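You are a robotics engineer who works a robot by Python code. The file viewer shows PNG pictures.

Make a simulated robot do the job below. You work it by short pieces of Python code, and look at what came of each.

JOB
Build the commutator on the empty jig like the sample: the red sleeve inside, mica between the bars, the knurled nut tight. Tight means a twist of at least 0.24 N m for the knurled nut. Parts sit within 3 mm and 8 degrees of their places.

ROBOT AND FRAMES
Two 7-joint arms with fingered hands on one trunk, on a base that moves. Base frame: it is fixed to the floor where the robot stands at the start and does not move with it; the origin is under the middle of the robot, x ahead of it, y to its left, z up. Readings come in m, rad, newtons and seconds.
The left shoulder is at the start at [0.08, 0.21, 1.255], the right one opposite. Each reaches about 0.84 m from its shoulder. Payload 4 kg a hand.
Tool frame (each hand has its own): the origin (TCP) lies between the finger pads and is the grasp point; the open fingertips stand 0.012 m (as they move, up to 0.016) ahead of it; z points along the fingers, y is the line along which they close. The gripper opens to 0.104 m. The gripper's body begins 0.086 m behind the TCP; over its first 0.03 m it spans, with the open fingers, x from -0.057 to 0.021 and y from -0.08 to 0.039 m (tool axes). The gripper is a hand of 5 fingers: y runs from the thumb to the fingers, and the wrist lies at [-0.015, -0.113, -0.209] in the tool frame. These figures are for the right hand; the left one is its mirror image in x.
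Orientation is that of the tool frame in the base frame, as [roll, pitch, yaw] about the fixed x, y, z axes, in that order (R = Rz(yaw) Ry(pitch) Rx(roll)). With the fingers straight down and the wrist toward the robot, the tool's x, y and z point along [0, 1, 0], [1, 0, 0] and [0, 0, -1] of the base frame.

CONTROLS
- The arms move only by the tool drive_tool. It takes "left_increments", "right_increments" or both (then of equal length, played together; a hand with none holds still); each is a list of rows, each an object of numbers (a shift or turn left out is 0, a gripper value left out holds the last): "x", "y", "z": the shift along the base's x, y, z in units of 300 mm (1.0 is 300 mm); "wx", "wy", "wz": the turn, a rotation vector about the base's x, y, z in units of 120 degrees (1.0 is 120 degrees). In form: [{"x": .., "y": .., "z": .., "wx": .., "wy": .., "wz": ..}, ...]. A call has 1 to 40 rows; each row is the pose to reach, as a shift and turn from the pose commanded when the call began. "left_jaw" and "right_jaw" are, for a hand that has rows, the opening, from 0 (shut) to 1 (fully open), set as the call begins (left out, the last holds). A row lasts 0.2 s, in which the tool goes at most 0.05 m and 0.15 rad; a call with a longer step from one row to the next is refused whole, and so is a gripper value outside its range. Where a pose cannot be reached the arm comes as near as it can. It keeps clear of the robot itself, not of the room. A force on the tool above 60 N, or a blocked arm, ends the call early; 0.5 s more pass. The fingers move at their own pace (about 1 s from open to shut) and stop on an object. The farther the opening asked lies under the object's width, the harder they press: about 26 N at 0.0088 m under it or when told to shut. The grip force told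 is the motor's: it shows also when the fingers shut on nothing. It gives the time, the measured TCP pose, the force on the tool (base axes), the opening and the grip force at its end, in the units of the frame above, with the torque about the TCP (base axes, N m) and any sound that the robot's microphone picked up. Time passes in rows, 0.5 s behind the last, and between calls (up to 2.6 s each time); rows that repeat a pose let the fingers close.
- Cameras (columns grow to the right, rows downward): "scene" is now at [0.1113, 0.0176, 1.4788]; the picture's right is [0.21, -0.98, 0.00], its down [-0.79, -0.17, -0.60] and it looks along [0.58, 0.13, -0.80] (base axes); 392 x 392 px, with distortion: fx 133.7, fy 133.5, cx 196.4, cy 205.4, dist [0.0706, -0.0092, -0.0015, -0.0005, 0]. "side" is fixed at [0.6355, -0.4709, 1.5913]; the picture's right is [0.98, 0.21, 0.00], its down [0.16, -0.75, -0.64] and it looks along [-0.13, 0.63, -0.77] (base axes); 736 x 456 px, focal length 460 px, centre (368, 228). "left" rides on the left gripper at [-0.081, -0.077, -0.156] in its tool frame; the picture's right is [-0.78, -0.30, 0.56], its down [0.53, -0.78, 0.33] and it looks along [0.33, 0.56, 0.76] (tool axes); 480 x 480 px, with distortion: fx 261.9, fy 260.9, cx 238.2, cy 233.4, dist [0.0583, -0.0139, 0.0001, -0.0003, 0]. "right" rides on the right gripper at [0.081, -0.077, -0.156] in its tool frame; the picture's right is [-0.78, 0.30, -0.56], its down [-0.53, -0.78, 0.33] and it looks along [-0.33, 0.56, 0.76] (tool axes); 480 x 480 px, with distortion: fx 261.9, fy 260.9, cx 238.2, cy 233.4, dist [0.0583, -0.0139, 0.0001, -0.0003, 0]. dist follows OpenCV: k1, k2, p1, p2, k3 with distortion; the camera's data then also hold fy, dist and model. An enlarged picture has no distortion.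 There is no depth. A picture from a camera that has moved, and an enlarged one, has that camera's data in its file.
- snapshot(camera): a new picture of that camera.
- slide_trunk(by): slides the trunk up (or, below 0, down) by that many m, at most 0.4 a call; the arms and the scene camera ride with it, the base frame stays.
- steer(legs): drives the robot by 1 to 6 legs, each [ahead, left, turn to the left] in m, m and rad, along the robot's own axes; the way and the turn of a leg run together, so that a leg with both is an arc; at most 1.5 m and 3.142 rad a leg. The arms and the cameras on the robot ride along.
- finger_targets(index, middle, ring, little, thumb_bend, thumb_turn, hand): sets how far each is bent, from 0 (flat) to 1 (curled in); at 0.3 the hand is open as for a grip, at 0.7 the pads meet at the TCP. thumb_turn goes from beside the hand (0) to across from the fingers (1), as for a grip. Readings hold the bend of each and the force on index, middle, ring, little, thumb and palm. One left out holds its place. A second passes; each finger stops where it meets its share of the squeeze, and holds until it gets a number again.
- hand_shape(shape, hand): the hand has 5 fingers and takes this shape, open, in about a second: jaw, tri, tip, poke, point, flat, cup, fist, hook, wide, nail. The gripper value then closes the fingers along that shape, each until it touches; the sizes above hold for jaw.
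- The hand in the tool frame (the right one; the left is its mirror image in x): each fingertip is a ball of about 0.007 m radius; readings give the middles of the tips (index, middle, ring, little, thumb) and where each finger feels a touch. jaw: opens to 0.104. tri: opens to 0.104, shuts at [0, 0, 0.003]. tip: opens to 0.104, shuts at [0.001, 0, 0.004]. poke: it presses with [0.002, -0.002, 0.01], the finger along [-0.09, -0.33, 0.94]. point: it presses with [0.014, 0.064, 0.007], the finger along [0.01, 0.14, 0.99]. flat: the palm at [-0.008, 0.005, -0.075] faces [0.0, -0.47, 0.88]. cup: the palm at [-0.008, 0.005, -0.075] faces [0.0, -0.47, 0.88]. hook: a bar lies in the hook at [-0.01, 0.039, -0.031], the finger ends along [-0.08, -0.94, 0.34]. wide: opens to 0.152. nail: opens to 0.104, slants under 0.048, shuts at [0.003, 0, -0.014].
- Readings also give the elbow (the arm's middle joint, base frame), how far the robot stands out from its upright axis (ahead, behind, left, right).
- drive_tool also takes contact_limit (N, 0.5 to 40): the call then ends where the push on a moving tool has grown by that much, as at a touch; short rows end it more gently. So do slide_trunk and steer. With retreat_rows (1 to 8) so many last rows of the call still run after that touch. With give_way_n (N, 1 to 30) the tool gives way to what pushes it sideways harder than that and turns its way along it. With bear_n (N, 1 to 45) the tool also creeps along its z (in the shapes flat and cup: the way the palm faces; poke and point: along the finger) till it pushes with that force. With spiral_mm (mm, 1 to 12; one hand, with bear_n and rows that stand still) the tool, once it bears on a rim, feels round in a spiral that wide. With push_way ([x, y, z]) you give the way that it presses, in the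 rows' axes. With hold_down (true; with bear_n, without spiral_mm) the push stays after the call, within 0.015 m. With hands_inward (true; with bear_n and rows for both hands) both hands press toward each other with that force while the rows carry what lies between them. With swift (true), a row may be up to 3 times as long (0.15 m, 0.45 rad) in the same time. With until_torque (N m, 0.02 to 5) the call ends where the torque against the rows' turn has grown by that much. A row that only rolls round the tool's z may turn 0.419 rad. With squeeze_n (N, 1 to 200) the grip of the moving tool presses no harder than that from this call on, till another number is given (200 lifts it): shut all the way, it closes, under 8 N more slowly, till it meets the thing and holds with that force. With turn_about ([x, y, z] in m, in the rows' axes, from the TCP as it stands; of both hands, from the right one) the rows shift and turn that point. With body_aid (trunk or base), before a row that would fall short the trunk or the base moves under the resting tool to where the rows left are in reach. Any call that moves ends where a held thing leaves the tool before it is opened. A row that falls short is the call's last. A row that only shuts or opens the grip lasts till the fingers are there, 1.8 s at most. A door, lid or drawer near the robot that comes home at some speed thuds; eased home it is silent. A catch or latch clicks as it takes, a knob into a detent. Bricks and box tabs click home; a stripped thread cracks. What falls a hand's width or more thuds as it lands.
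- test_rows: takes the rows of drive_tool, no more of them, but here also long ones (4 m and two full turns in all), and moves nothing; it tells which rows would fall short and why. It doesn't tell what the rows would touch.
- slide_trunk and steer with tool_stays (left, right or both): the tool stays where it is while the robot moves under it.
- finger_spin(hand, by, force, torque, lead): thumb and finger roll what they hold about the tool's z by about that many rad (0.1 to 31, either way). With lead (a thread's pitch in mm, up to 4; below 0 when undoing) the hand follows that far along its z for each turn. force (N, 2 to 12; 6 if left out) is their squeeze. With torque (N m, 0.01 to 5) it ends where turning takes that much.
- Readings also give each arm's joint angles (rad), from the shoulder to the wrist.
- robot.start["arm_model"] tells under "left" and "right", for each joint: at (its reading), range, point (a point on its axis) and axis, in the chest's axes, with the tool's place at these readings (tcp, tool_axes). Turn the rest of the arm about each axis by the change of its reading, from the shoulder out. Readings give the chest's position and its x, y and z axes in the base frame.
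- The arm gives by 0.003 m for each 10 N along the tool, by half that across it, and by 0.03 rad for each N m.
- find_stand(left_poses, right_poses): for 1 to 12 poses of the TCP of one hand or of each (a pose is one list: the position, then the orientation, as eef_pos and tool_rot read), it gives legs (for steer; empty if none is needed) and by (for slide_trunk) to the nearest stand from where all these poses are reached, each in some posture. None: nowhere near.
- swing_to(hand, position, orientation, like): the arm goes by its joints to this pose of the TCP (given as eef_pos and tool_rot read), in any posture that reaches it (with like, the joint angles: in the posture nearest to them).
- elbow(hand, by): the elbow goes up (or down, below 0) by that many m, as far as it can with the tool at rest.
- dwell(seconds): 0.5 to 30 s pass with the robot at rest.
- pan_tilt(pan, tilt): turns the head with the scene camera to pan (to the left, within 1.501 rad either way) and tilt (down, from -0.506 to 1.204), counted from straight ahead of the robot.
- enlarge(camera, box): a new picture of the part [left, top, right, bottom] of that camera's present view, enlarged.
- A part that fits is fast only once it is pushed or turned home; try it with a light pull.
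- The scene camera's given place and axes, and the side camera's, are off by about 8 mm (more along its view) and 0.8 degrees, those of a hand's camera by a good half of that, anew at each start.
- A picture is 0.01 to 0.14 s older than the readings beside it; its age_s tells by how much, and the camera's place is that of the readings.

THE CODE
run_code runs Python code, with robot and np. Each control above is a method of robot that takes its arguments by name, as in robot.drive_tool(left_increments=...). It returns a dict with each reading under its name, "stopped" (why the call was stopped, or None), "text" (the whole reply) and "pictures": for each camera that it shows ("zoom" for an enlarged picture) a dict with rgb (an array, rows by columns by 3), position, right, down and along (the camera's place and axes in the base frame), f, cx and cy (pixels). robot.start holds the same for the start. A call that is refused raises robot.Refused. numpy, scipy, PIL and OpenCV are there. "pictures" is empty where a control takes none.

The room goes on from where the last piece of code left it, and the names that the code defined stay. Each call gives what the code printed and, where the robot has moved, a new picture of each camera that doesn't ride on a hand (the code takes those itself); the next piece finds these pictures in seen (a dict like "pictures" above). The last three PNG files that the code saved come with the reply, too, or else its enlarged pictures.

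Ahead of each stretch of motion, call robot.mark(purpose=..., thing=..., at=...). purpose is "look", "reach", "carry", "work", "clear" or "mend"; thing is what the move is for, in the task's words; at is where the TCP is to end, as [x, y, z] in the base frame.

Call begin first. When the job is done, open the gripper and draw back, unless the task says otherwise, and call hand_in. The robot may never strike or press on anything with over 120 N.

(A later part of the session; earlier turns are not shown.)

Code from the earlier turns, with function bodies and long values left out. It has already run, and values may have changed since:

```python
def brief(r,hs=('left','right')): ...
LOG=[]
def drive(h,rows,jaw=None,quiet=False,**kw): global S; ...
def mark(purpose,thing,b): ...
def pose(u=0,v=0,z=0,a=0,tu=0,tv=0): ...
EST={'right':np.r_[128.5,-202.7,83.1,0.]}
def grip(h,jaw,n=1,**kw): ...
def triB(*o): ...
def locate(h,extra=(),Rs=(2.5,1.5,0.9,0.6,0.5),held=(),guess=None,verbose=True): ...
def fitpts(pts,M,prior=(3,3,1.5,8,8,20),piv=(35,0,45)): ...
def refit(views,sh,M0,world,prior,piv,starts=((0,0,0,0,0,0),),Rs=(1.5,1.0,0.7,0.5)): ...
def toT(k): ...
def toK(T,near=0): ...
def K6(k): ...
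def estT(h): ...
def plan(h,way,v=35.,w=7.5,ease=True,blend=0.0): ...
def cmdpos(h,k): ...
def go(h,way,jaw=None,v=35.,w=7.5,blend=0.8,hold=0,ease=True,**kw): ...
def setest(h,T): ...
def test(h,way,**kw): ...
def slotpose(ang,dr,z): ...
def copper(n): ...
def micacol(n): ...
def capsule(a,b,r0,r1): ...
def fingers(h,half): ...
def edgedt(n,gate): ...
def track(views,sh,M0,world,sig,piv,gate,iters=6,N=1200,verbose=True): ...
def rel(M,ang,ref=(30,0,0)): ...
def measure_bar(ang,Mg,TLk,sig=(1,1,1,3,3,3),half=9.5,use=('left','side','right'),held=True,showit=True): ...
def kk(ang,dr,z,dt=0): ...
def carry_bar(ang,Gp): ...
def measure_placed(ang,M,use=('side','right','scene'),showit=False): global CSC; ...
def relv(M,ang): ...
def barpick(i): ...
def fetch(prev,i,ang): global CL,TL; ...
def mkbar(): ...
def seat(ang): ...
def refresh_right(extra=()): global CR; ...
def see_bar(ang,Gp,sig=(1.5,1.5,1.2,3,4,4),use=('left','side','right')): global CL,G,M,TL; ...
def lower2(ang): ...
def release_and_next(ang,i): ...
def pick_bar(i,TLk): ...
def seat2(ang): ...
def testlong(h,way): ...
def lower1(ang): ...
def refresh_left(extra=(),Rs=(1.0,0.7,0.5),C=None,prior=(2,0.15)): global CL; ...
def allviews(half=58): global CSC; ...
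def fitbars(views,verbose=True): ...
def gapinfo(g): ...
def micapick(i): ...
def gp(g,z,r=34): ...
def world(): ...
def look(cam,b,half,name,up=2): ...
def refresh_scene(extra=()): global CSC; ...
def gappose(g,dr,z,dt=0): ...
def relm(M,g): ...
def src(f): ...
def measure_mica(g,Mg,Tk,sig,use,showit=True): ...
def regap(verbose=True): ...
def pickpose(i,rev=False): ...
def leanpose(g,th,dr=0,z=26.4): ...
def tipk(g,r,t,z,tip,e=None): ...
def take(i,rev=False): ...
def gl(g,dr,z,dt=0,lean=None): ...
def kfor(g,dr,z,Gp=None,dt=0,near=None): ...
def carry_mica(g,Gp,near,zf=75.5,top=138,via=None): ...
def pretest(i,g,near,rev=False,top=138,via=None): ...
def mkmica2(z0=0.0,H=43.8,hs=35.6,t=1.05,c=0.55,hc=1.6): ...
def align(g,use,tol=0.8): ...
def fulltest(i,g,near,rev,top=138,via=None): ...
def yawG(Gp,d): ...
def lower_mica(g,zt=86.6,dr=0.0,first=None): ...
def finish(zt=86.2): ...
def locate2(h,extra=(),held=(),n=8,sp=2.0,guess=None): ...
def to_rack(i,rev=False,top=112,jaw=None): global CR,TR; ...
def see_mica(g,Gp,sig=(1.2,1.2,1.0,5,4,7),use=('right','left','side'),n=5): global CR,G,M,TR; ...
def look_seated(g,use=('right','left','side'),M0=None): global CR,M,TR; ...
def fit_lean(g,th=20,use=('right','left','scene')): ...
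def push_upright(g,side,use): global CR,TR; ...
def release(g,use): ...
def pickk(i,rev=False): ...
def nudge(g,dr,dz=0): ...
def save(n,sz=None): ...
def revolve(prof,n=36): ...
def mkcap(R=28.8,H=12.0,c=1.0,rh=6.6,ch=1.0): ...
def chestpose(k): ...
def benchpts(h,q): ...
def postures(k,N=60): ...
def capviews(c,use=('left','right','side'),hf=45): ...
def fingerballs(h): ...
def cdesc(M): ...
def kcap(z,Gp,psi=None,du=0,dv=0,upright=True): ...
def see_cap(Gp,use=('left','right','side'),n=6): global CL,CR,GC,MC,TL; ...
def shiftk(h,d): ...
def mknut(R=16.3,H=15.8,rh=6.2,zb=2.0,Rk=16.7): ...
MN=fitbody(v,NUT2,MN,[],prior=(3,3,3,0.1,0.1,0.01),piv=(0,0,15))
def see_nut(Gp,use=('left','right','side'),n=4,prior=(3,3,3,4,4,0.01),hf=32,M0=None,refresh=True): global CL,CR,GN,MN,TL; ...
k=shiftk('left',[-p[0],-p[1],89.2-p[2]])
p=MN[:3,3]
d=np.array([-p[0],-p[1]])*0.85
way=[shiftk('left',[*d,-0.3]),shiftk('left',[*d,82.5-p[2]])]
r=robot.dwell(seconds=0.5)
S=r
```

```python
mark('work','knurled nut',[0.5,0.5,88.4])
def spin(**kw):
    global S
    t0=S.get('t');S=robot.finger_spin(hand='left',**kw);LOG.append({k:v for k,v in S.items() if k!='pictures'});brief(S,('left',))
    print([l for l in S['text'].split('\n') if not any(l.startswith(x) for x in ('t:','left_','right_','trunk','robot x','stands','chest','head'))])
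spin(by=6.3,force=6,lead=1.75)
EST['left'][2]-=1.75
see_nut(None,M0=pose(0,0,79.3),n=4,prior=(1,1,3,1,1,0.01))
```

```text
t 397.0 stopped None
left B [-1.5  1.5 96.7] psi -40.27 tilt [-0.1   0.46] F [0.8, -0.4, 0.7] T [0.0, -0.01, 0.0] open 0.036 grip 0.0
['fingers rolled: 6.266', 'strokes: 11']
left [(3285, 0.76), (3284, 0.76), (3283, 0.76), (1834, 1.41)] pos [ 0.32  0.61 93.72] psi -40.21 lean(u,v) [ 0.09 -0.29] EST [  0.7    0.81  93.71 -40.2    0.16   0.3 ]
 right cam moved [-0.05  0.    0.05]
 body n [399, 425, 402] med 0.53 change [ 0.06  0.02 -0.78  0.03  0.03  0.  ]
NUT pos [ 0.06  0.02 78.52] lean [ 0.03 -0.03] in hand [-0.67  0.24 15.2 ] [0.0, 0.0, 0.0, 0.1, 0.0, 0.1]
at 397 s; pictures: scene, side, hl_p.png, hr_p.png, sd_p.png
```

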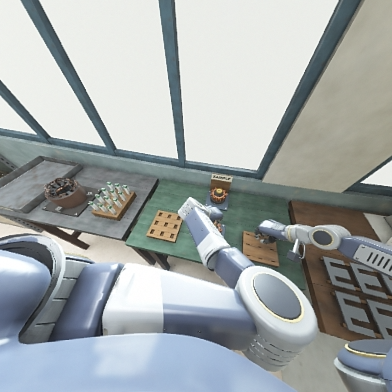

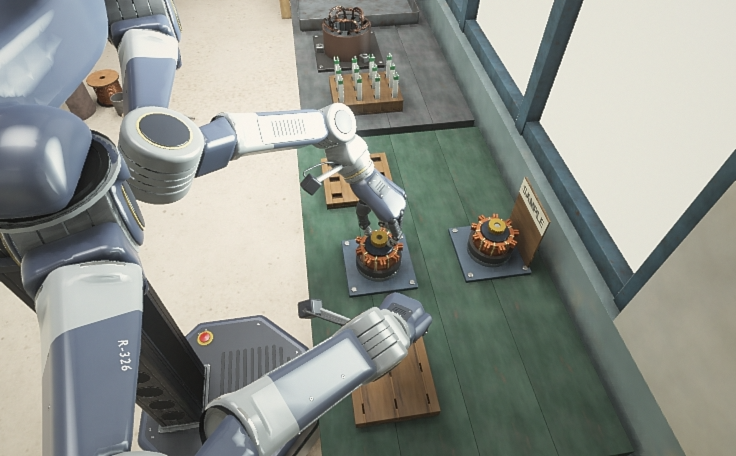

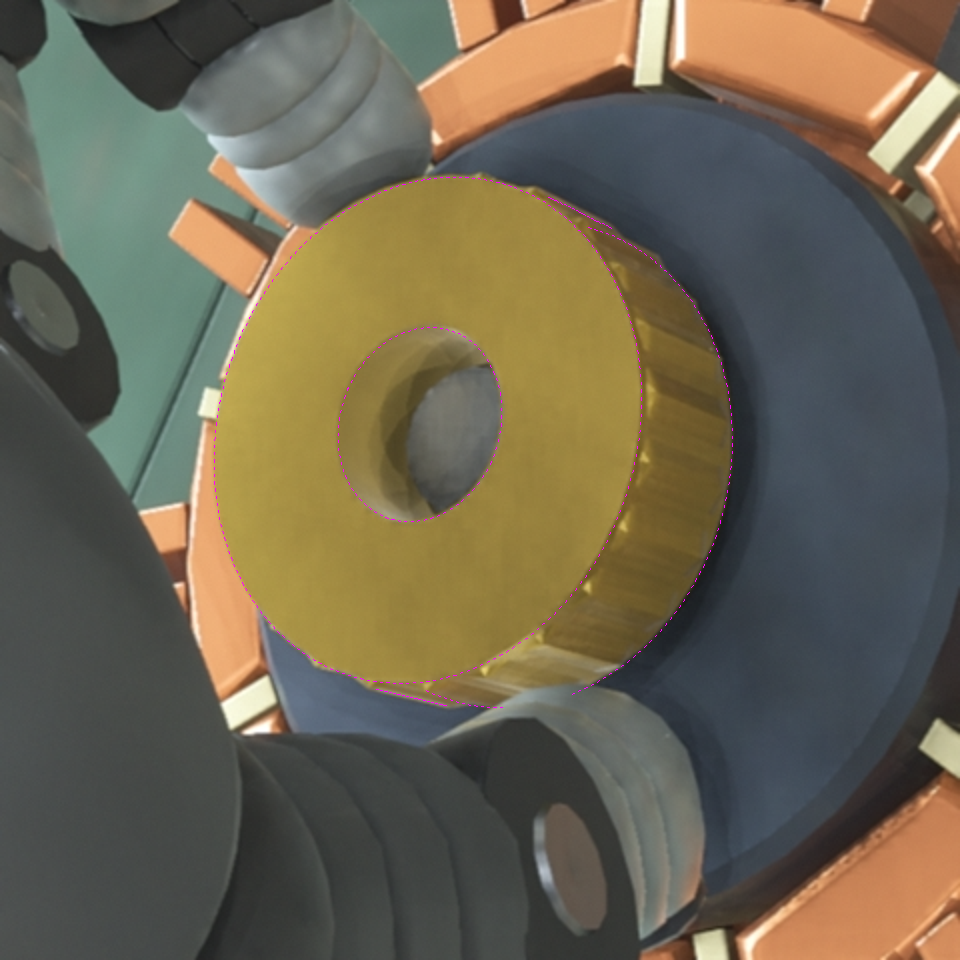

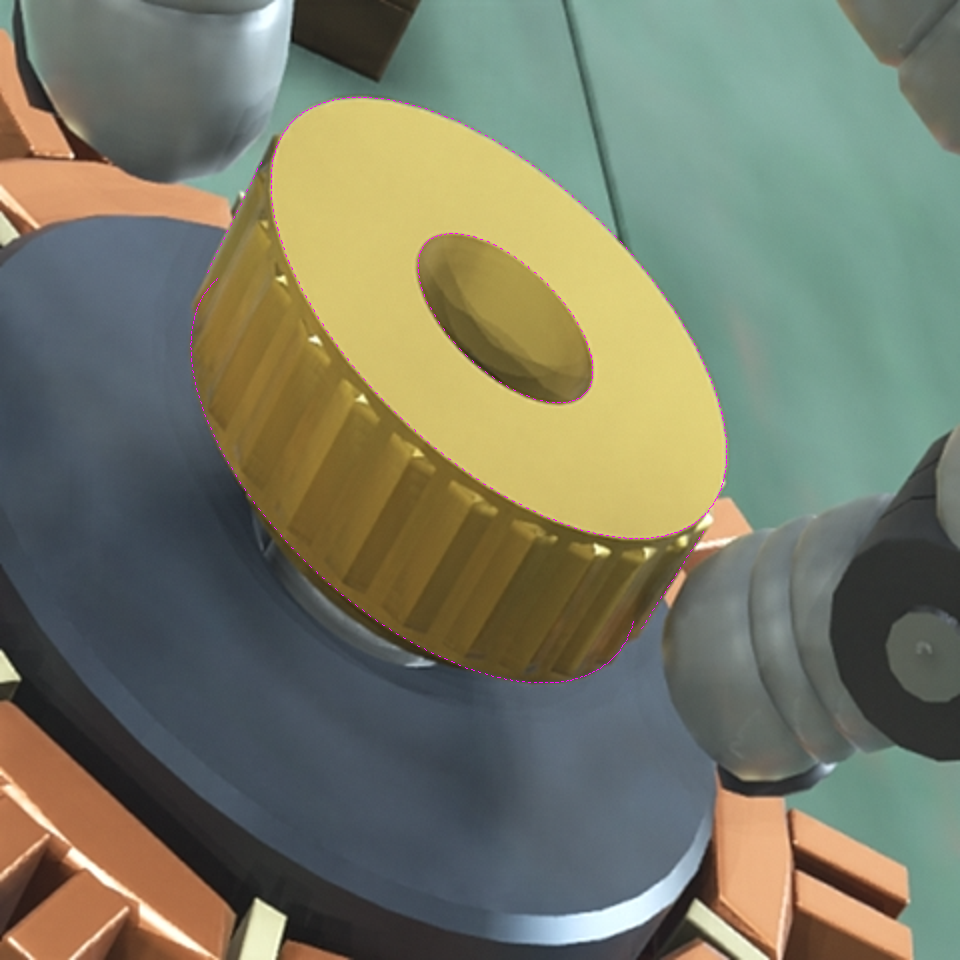

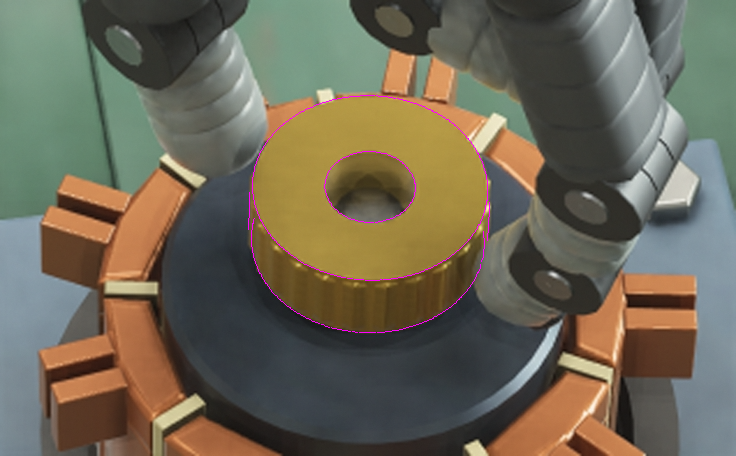

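```python
spin(by=13.5,force=6,lead=2.8,torque=0.1)
EST['left'][2]-=5.2
see_nut(None,M0=pose(0,0,74.1),n=6,prior=(1,1,3,1,1,0.01))
```

```text
t 455.7 stopped the twist at the wrist rose to the torque asked for
left B [-0.9  3.5 93.4] psi -39.58 tilt [-0.14  0.34] F [0.0, -0.2, 0.6] T [0.02, 0.03, -0.02] open 0.0487 grip 0.0
['fingers rolled: 13.369', 'strokes: 23', 'stopped: the twist at the wrist rose to the torque asked for']
left [(3008, 0.98), (3007, 0.98), (3007, 0.98), (3006, 0.98)] pos [ 1.05  1.04 90.63] psi -39.72 lean(u,v) [ 0.39 -0.36] EST [  0.32   0.61  88.52 -40.21   0.16   0.26]
 right cam moved [ 0.04 -0.06 -0.04]
 body n [314, 420, 412] med 0.45 change [ 0.09  0.14 -0.34  0.04 -0.04 -0.  ]
NUT pos [ 0.09  0.14 73.76] lean [-0.04 -0.04] in hand [-1.31 -0.01 16.87] [0.0, 0.0, 0.0, 0.1, 0.1, 0.0]
at 456 s; pictures: scene, side, hl_p.png, hr_p.png, sd_p.png
```

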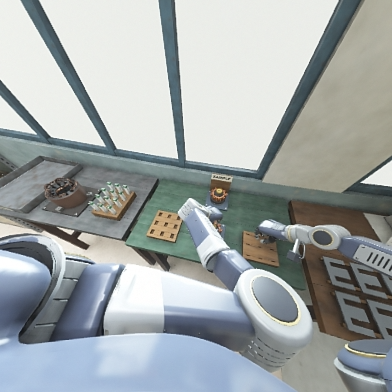

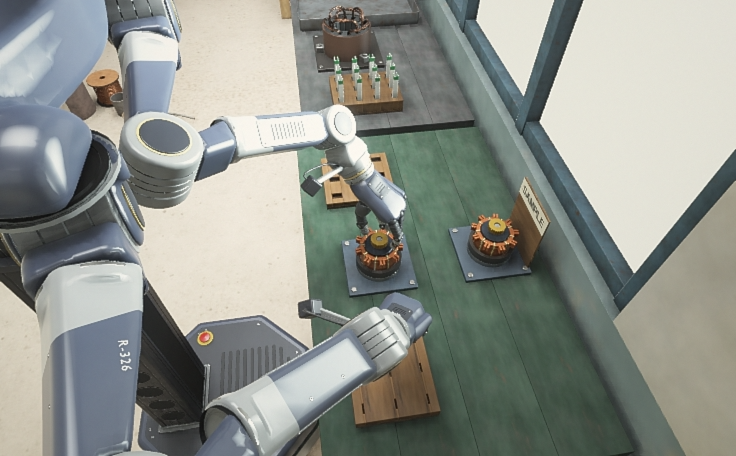

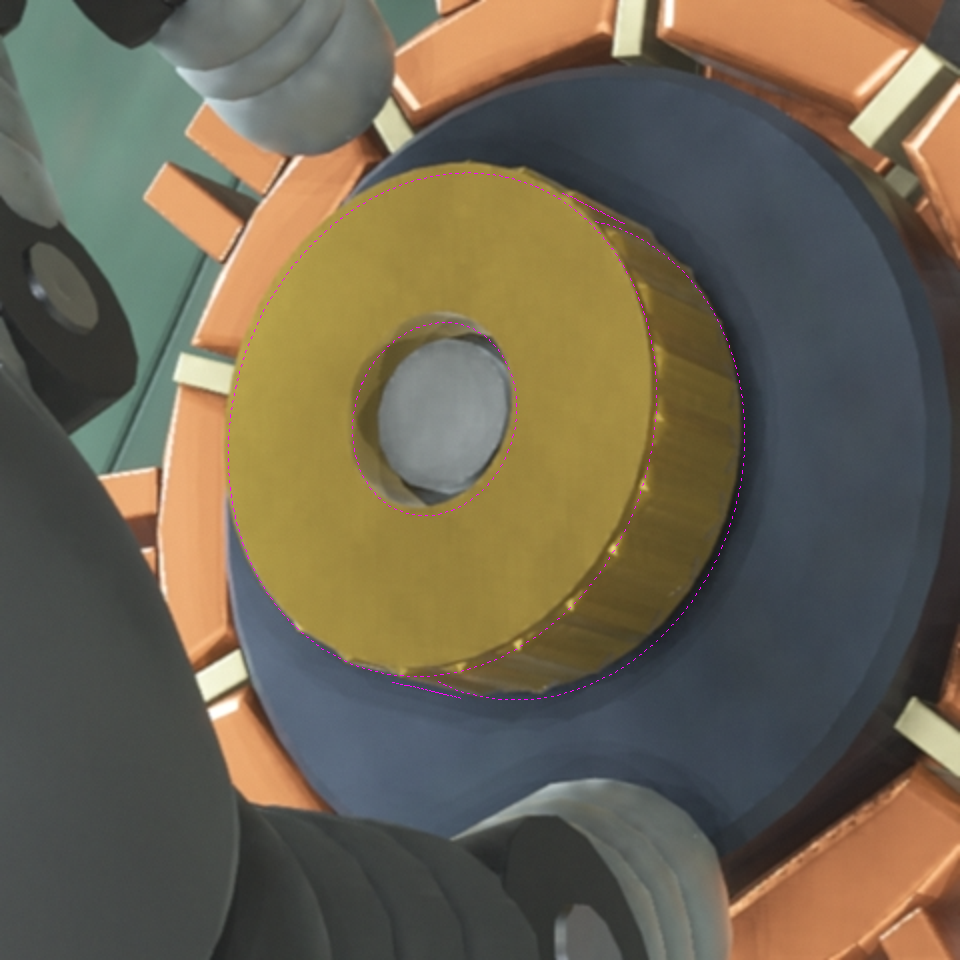

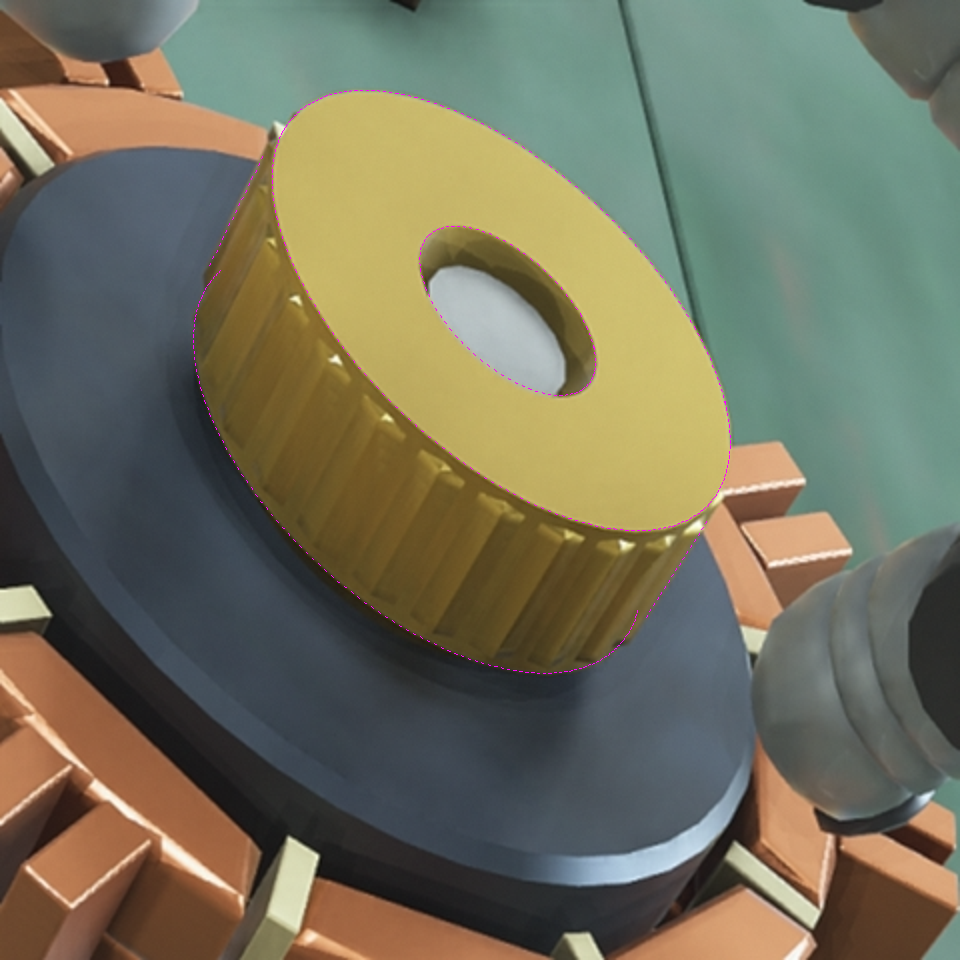

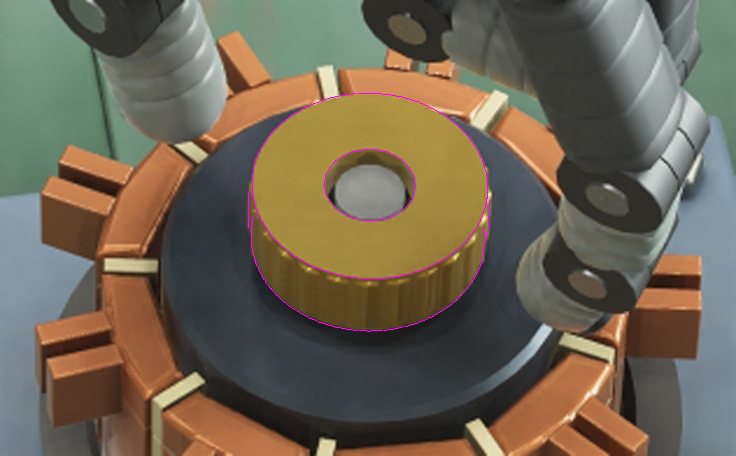

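```python
see_nut(None,M0=pose(0,0,73.8),n=4,prior=(1,1,1,2,2,0.01))
print(EST['left'])
```

```text
left [(2999, 0.98), (2992, 0.98), (2990, 0.98), (3001, 0.99)] pos [ 1.05  1.04 90.63] psi -39.72 lean(u,v) [ 0.39 -0.36] EST [  1.05   1.04  90.63 -39.72   0.03   0.53]
 right cam moved [ 0. -0.  0.]
 body n [299, 421, 410] med 0.43 change [ 0.09  0.16 -0.06  0.05 -0.01 -0.  ]
NUT pos [ 0.09  0.17 73.74] lean [-0.01 -0.05] in hand [-1.28 -0.03 16.89] [0.0, 0.0, 0.0, 0.1, 0.1, 0.0]
[  1.0498   1.0373  90.6302 -39.7158   0.0249   0.5285]
at 456 s; pictures: hl_p.png, hr_p.png, sd_p.png
```

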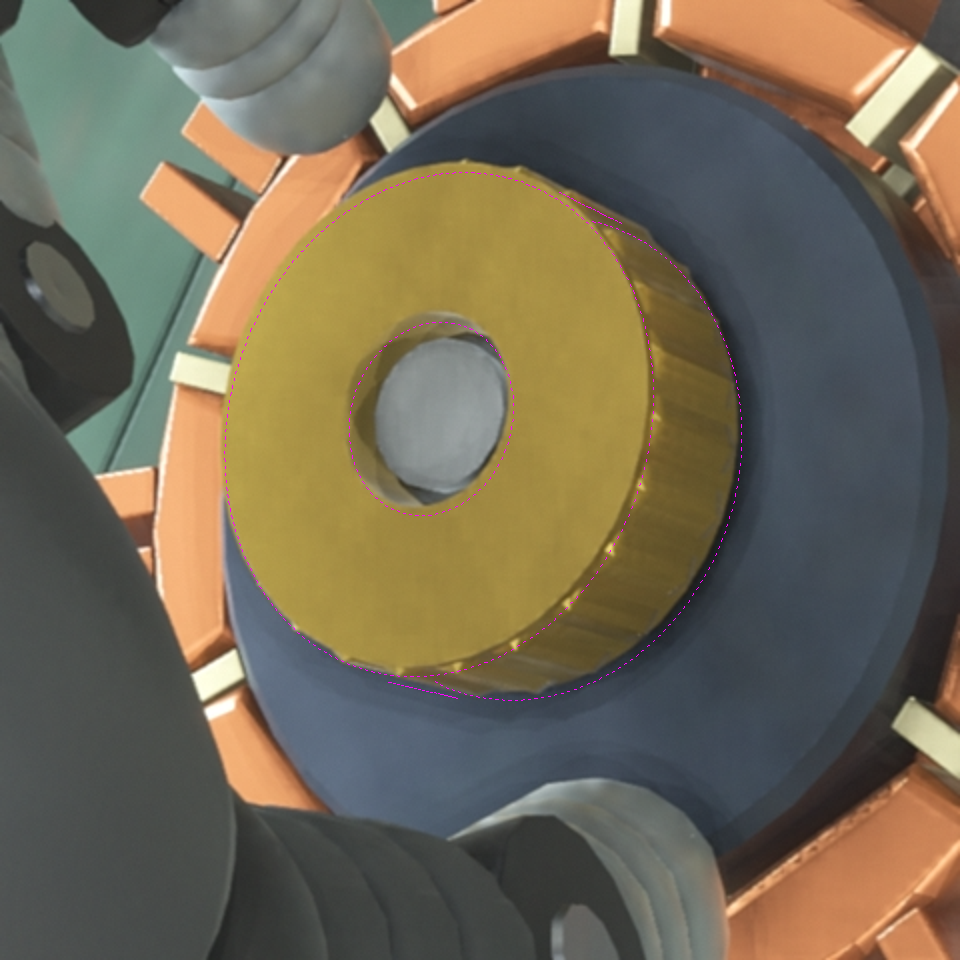

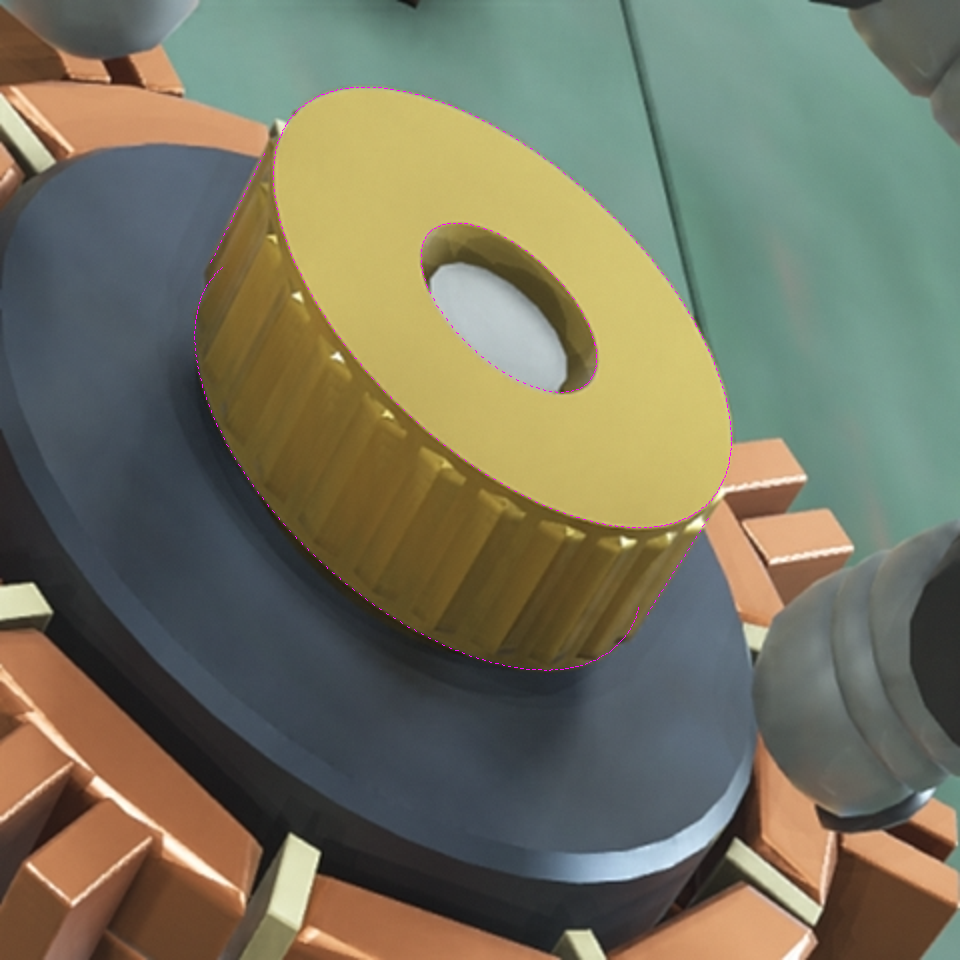

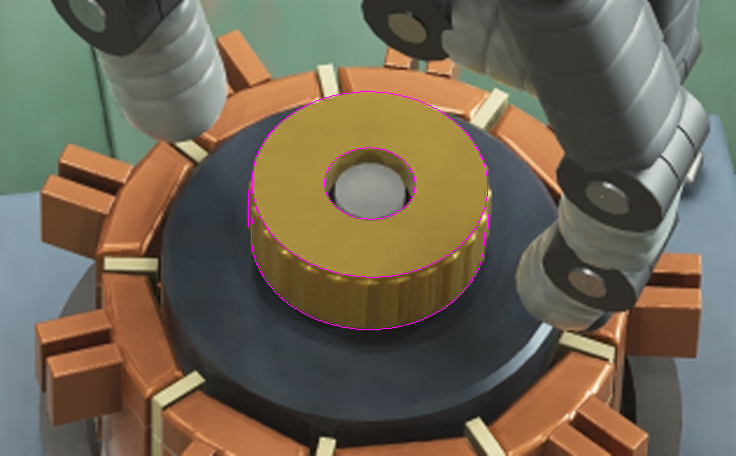

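```python
mark('work','knurled nut',[0,0,87.5])
k=EST['left'].copy();k[:3]=[-0.1,-0.1,87.3]
print(test('left',[k,np.r_[k[:3],k[3]-100,k[4:]]]))
r=go('left',[k],v=4.)
r=grip('left',0.0,n=2,squeeze_n=24)
see_nut(None,M0=pose(0,0,73.8),n=3,prior=(1,1,1,2,2,0.01))
```

```text
(15, 'every row is in reach')
t 456.4 stopped None
left B [-1.8  0.8 89. ] psi -39.52 tilt [-0.14  0.34] F [-1.0, 0.8, 0.3] T [-0.03, -0.03, 0.03] open 0.0487 grip 0.1
  >> ["left joints allow a turn about the tool's z of: [2.269, -0.349]"]
t 458.1 stopped None
left B [-0.5  1.8 90.8] psi -39.41 tilt [-0.01  0.31] F [2.4, 0.1, -0.6] T [0.01, 0.0, 0.13] open 0.026 grip 23.9
  >> ["left joints allow a turn about the tool's z of: [2.269, -0.349]"]
  fingers [21.8, 0.0, 0.0, 0.0, 20.5, 0.0] tips [[-1.8, 19.3, 4.2], [7.8, -4.3, -51.2], [-1.1, -20.3, 3.7]]
left [(3007, 1.02), (3002, 1.02), (2996, 1.02)] pos [ 0.2   0.06 86.85] psi -39.22 lean(u,v) [ 0.41 -0.28] EST [ -0.1   -0.1   87.3  -39.72   0.02   0.53]
 right cam moved [ 0.22  0.16 -0.22]
 body n [213, 335, 329] med 0.44 change [ 0.15  0.29 -0.25  0.05 -0.07  0.  ]
NUT pos [ 0.16  0.29 73.55] lean [-0.07 -0.05] in hand [ 0.17 -0.07 13.3 ] [21.8, 0.0, 0.0, 0.0, 20.5, 0.0]
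at 465 s; pictures: scene, side, hl_p.png, hr_p.png, sd_p.png
```

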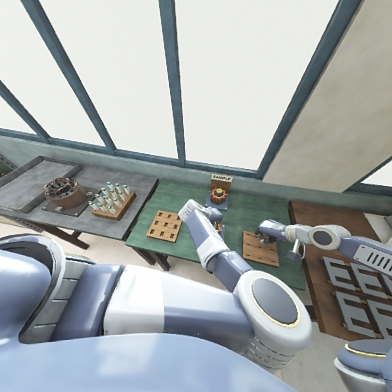

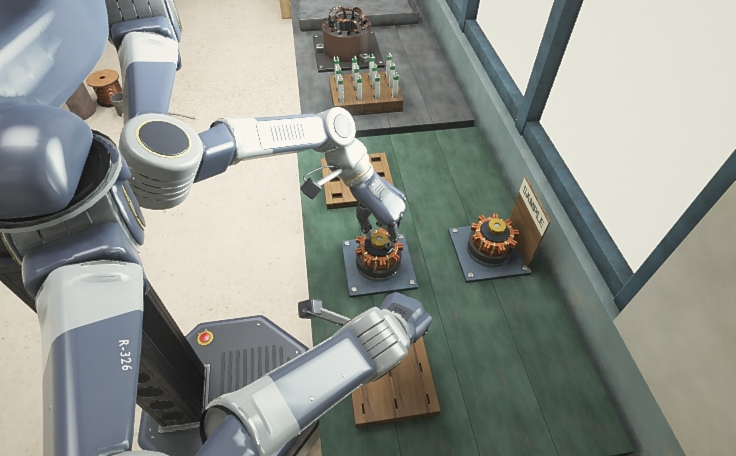

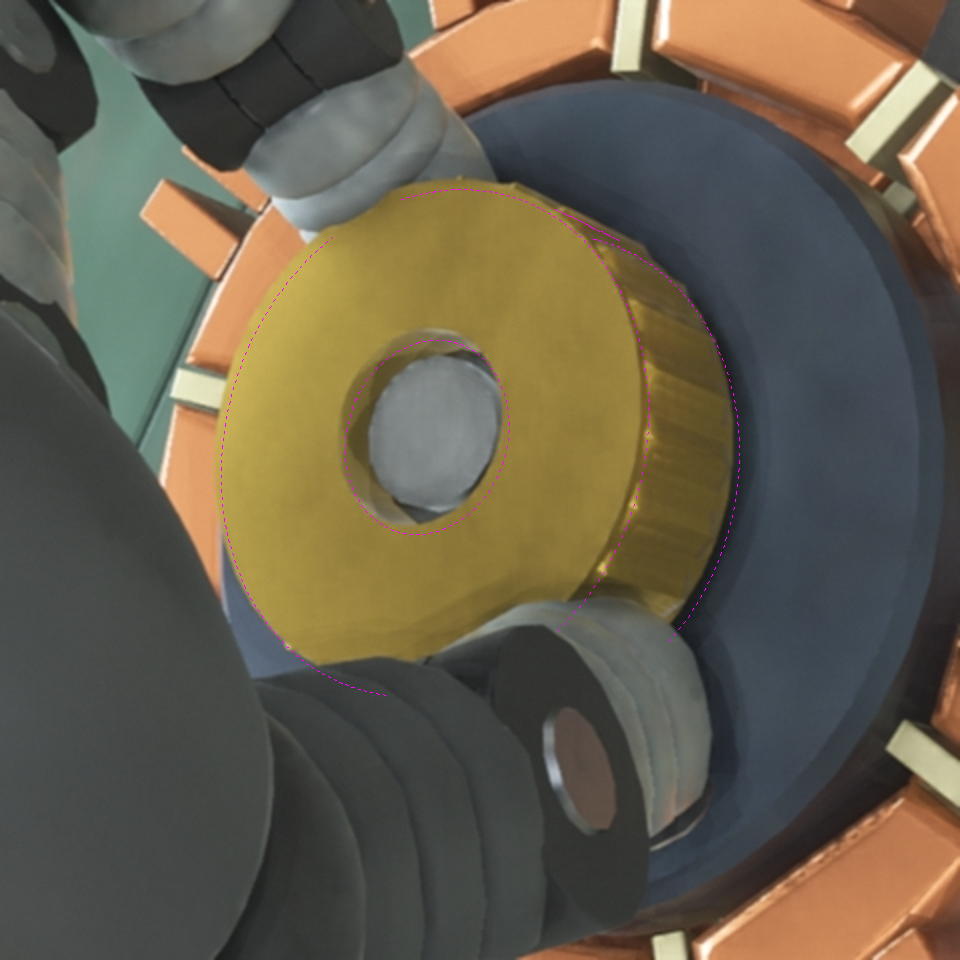

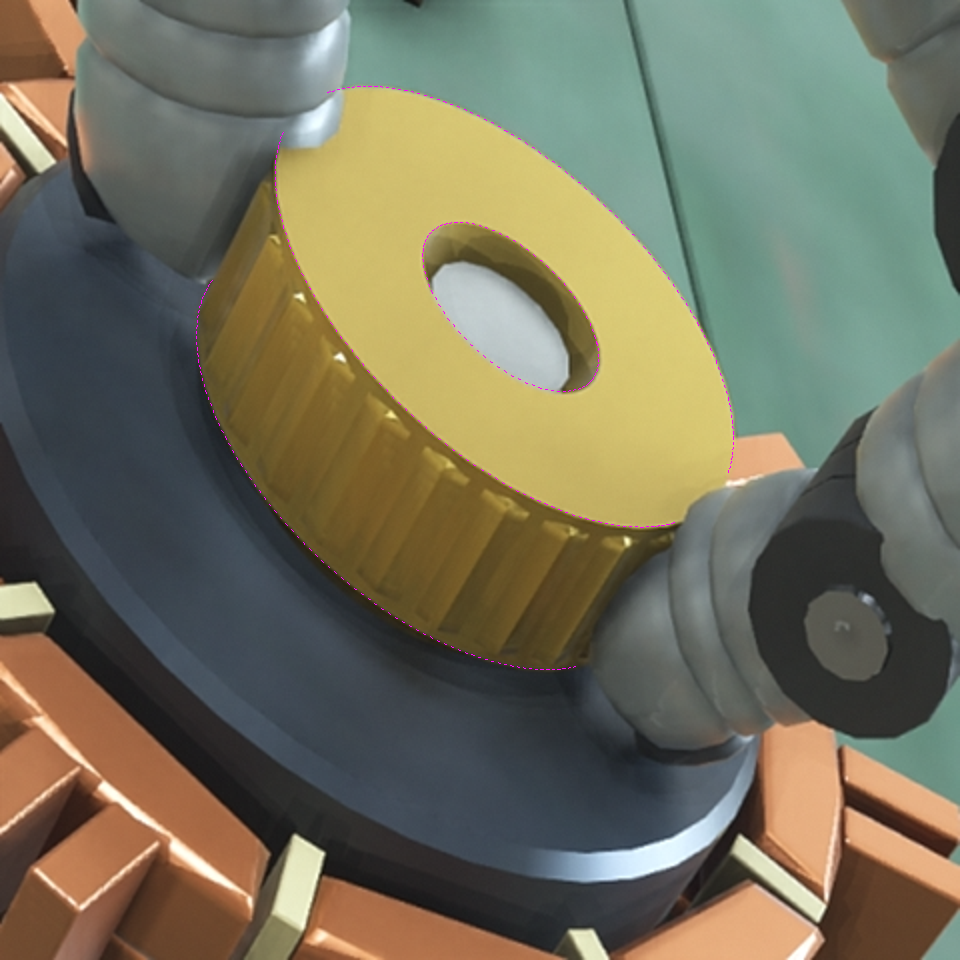

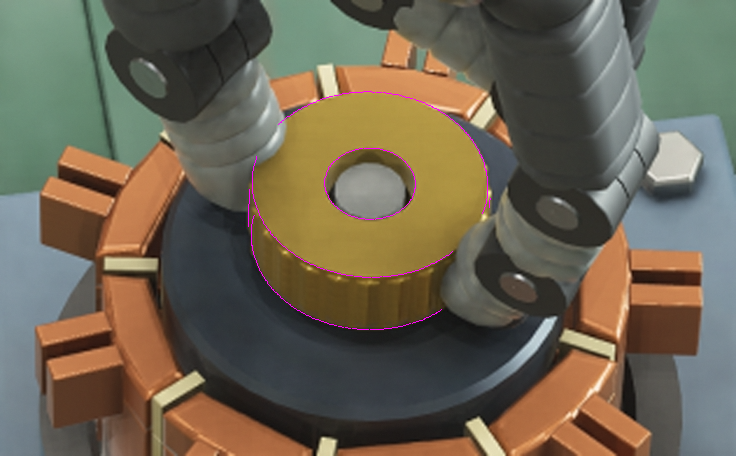

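```python
for i in range(4):
    r=robot.snapshot(camera='left')
    print({k:v for k,v in r.items() if k in ('t','left_torque','left_ft_force','left_finger forces','left_mean force')})
print(r['text'])
```

```text
{}
{}
{}
{}
taken
at 466 s; pictures: none, as the robot has not moved
```

```python
print(set(k for l in LOG for k in l if 'mean' in k))
print({k:v for k,v in LOG[-1].items() if 'mean' in k or 'torque' in k})
k0=EST['left'].copy()
k=k0.copy();k[3]-=90;k[2]-=0.4
rows,pts=plan('left',[k],35.,2.5,True,0.)
print(len(rows))
r=drive('left',rows,until_torque=0.24)
print(r['text'])
```

```text
{'right_mean force', 'left_mean force'}
{'left_mean force': [0.35, -0.03, 0.01], 'left_torque': [0.01, 0.0, 0.13], 'right_mean force': [0.21, -0.02, -0.12], 'right_torque': [-0.03, -0.02, -0.02]}
38
t 468.7 stopped stopped in row 9 (left hand): the torque grew by the amount asked; the commanded pose is now the measured one
left B [ 0.8  3.2 89.3] psi -56.02 tilt [-0.07  0.62] F [0.5, 0.2, -0.1] T [-0.02, -0.05, 0.22] open 0.0234 grip 24.6
  >> ["left joints allow a turn about the tool's z of: [1.92, -0.698]", 'stopped in row 9 (left hand): the torque grew by the amount asked; the commanded pose is now the measured one']
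t: 468.7
left_eef_pos: [0.5522, 0.0749, 0.8893]
left_tool_rot: [-3.132, -0.005, 0.953]
left_ft_force: [0.5, 0.2, -0.1]
left_torque: [-0.02, -0.05, 0.22]
left_opening: 0.0234
left_grasp_force: 24.6
left_shape: tip
left_bend: [0.59, 1.0, 1.0, 1.0, 0.61, 0.98]
left_finger forces: [23.5, 0.0, 0.0, 0.0, 22.4, 0.1]
left_fingertips: [[0.0002, 0.0201, 0.0038], [0.0075, -0.0023, -0.0571], [0.0247, -0.0054, -0.0651], [0.0366, -0.0057, -0.0712], [-0.0066, -0.0186, 0.0027]]
left_touch: [[-0.0012, 0.0161, 0.0043], -, -, -, [-0.0051, -0.0134, 0.0023]]
left_joint angles: [-1.25, 1.339, 1.96, 1.749, -0.592, -1.311, -1.785]
left_elbow: [0.3183, -0.0938, 1.1946]
right_eef_pos: [0.6109, -0.1352, 0.895]
right_tool_rot: [3.137, 0.0, 2.896]
right_ft_force: [0.6, -0.1, 0.0]
right_torque: [-0.01, -0.01, -0.01]
right_opening: 0.0066
right_grasp_force: 0.2
right_shape: tip
right_bend: [0.66, 0.93, 0.95, 0.96, 0.67, 1.0]
right_finger forces: [0.0, 0.0, 0.0, 0.0, 0.0, 0.0]
right_fingertips: [[0.0013, 0.011, 0.0038], [-0.0086, -0.0045, -0.0472], [-0.0243, -0.0072, -0.0552], [-0.0357, -0.0095, -0.0616], [0.0005, -0.0101, 0.0029]]
right_joint angles: [1.215, 1.546, -2.143, 1.841, 1.763, -0.424, -0.574]
right_elbow: [0.485, -0.4875, 1.2569]
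left joints allow a turn about the tool's z of: [1.92, -0.698]
trunk travel left (down, up): [-0.628, 0.212]
robot x, y, heading: [0.1483, -0.083, 0.367]
stands out: [0.498, 0.27, 0.29, 0.569]
chest position: [0.1505, -0.0813, 1.2526]
chest axes: [[0.9329, 0.3601, -0.0025], [-0.3601, 0.9329, 0.0016], [0.0029, -0.0006, 1.0]]
head pan, tilt: [0.211, 0.93]
stopped in row 9 (left hand): the torque grew by the amount asked; the commanded pose is now the measured one
at 469 s; pictures: scene, side
```

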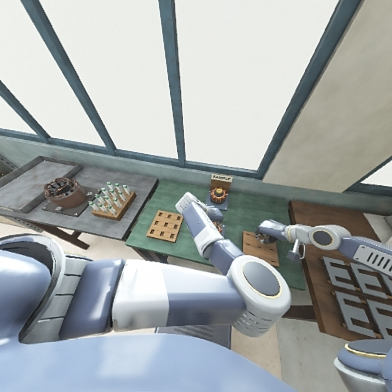

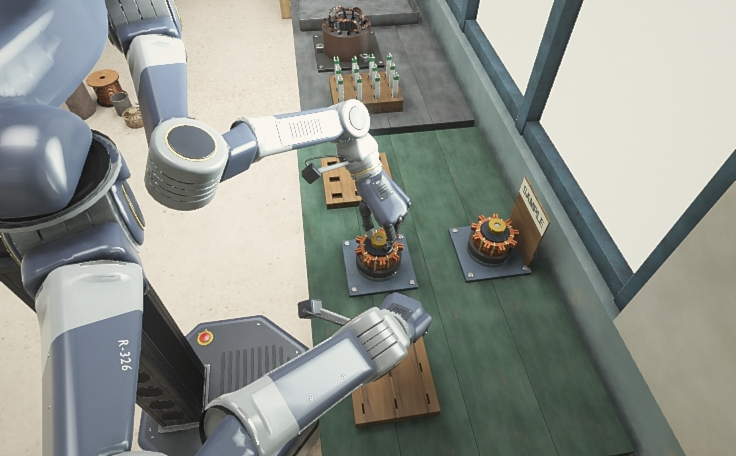

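```python
import shutil
for n_ in ('hr_p','sd_p','hl_p'): shutil.copy(n_+'.png',n_+'_before.png')
EST['left']=np.r_[k0[:3],-56.2,k0[4:]]
see_nut(None,M0=pose(0,0,73.8),n=3,prior=(1,1,1,2,2,0.01))
print(EST['left'])
```

```text
left [(3382, 0.93), (3405, 0.94), (3405, 0.94)] pos [ 1.24  1.01 86.9 ] psi -55.91 lean(u,v) [ 0.29 -0.49] EST [  0.2    0.06  86.85 -56.2   -0.04   0.5 ]
 right cam moved [-0.11 -0.19  0.15]
 body n [199, 331, 286] med 0.37 change [ 0.1   0.22 -0.15  0.05  0.05  0.  ]
NUT pos [ 0.09  0.23 73.65] lean [ 0.05 -0.05] in hand [-1.39  0.13 13.25] [23.5, 0.0, 0.0, 0.0, 22.4, 0.1]
[  1.2369   1.0079  86.904  -55.9084   0.0389   0.5694]
at 469 s; pictures: hl_p.png, hr_p.png, sd_p.png
```

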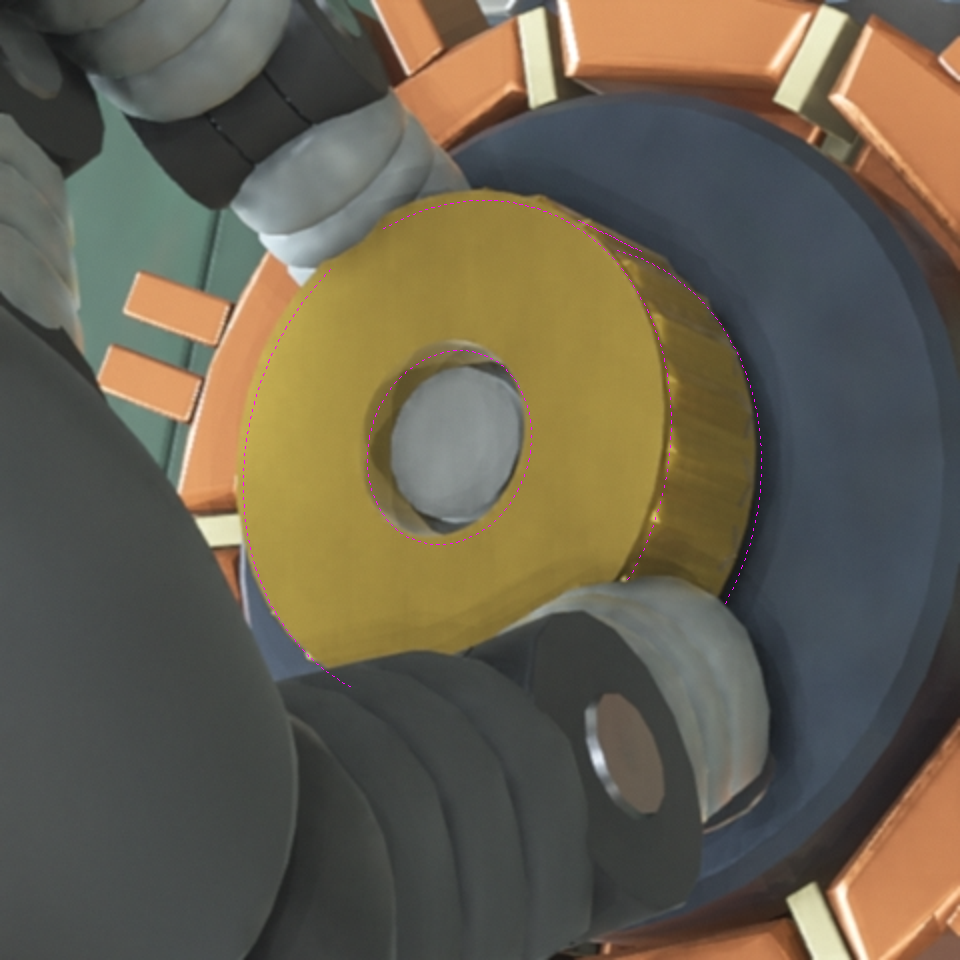

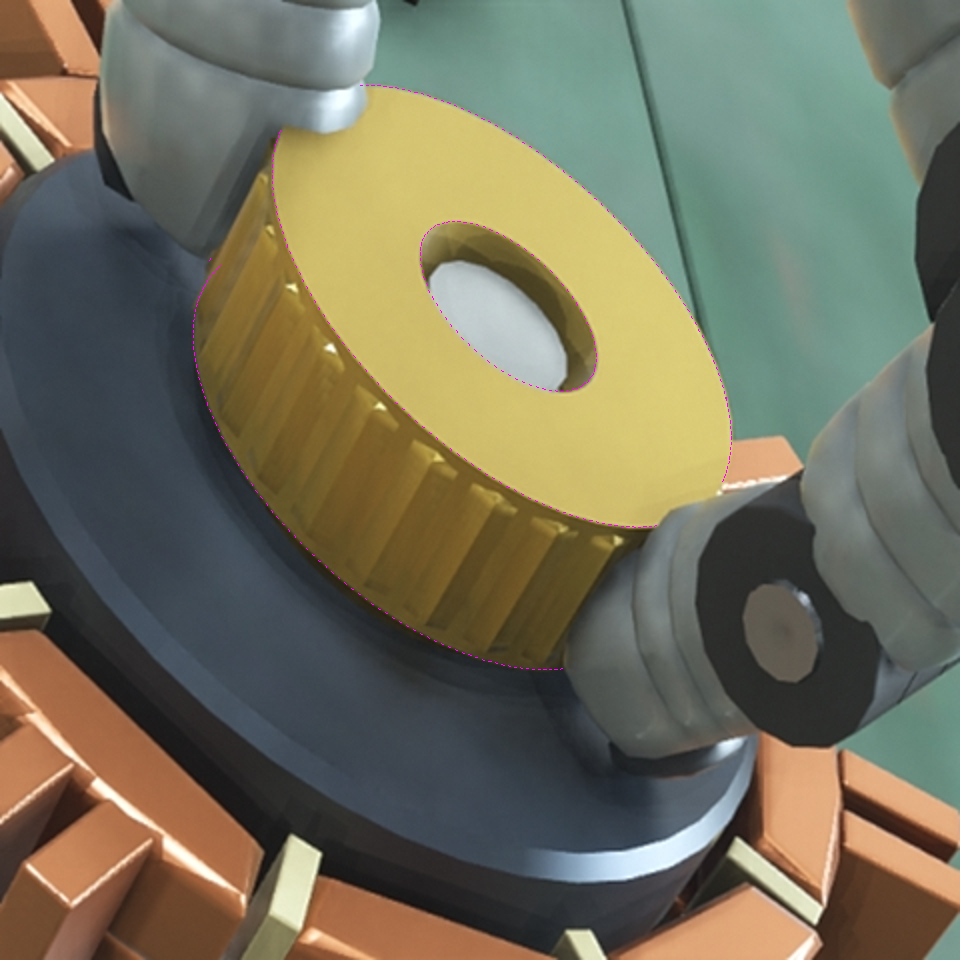

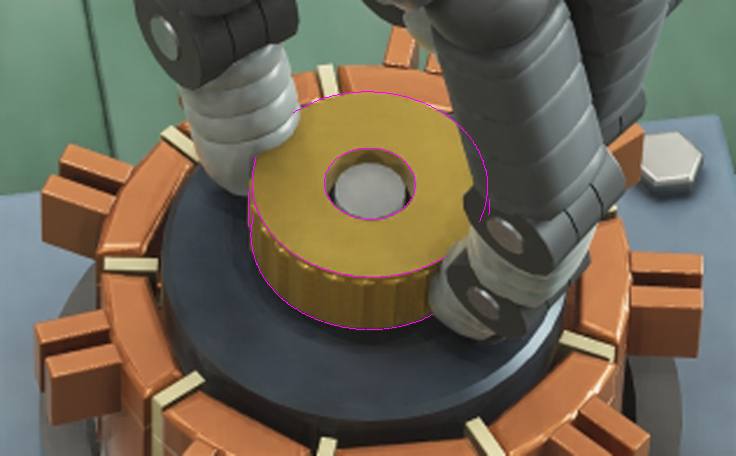

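```python
for n_ in ('hr_p','sd_p','hl_p'): shutil.copy(n_+'.png',n_+'_before2.png')
k1=EST['left'].copy()
k=k1.copy();k[3]-=9
rows,pts=plan('left',[k],35.,1.8,True,0.)
rows+=[rows[-1]]*2
r=drive('left',rows,until_torque=0.18)
if not r['stopped']: EST['left']=k
for kk in ('left_torque','left_finger forces','left_fingertips','left_touch','left_mean force'): print(kk,r.get(kk))
```

```text
t 470.4 stopped stopped in row 5 (left hand): the torque grew by the amount asked; the commanded pose is now the measured one
left B [-0.9  0.9 88.2] psi -60.32 tilt [0.13 0.58] F [0.8, -1.6, 0.2] T [-0.02, -0.06, 0.42] open 0.0233 grip 23.8
  >> ["left joints allow a turn about the tool's z of: [1.92, -0.698]", 'stopped in row 5 (left hand): the torque grew by the amount asked; the commanded pose is now the measured one']
left_torque [-0.02, -0.06, 0.42]
left_finger forces [25.3, 0.0, 0.0, 0.0, 23.8, 0.1]
left_fingertips [[0.0002, 0.0201, 0.0038], [0.0075, -0.0023, -0.0571], [0.0247, -0.0054, -0.0651], [0.0366, -0.0057, -0.0712], [-0.0037, -0.0193, 0.0026]]
left_touch [[-0.0001, 0.0172, 0.0043], None, None, None, [-0.0027, -0.0152, 0.0028]]
left_mean force None
at 471 s; pictures: scene, side, hr_p_before2.png, sd_p_before2.png, hl_p_before2.png
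```

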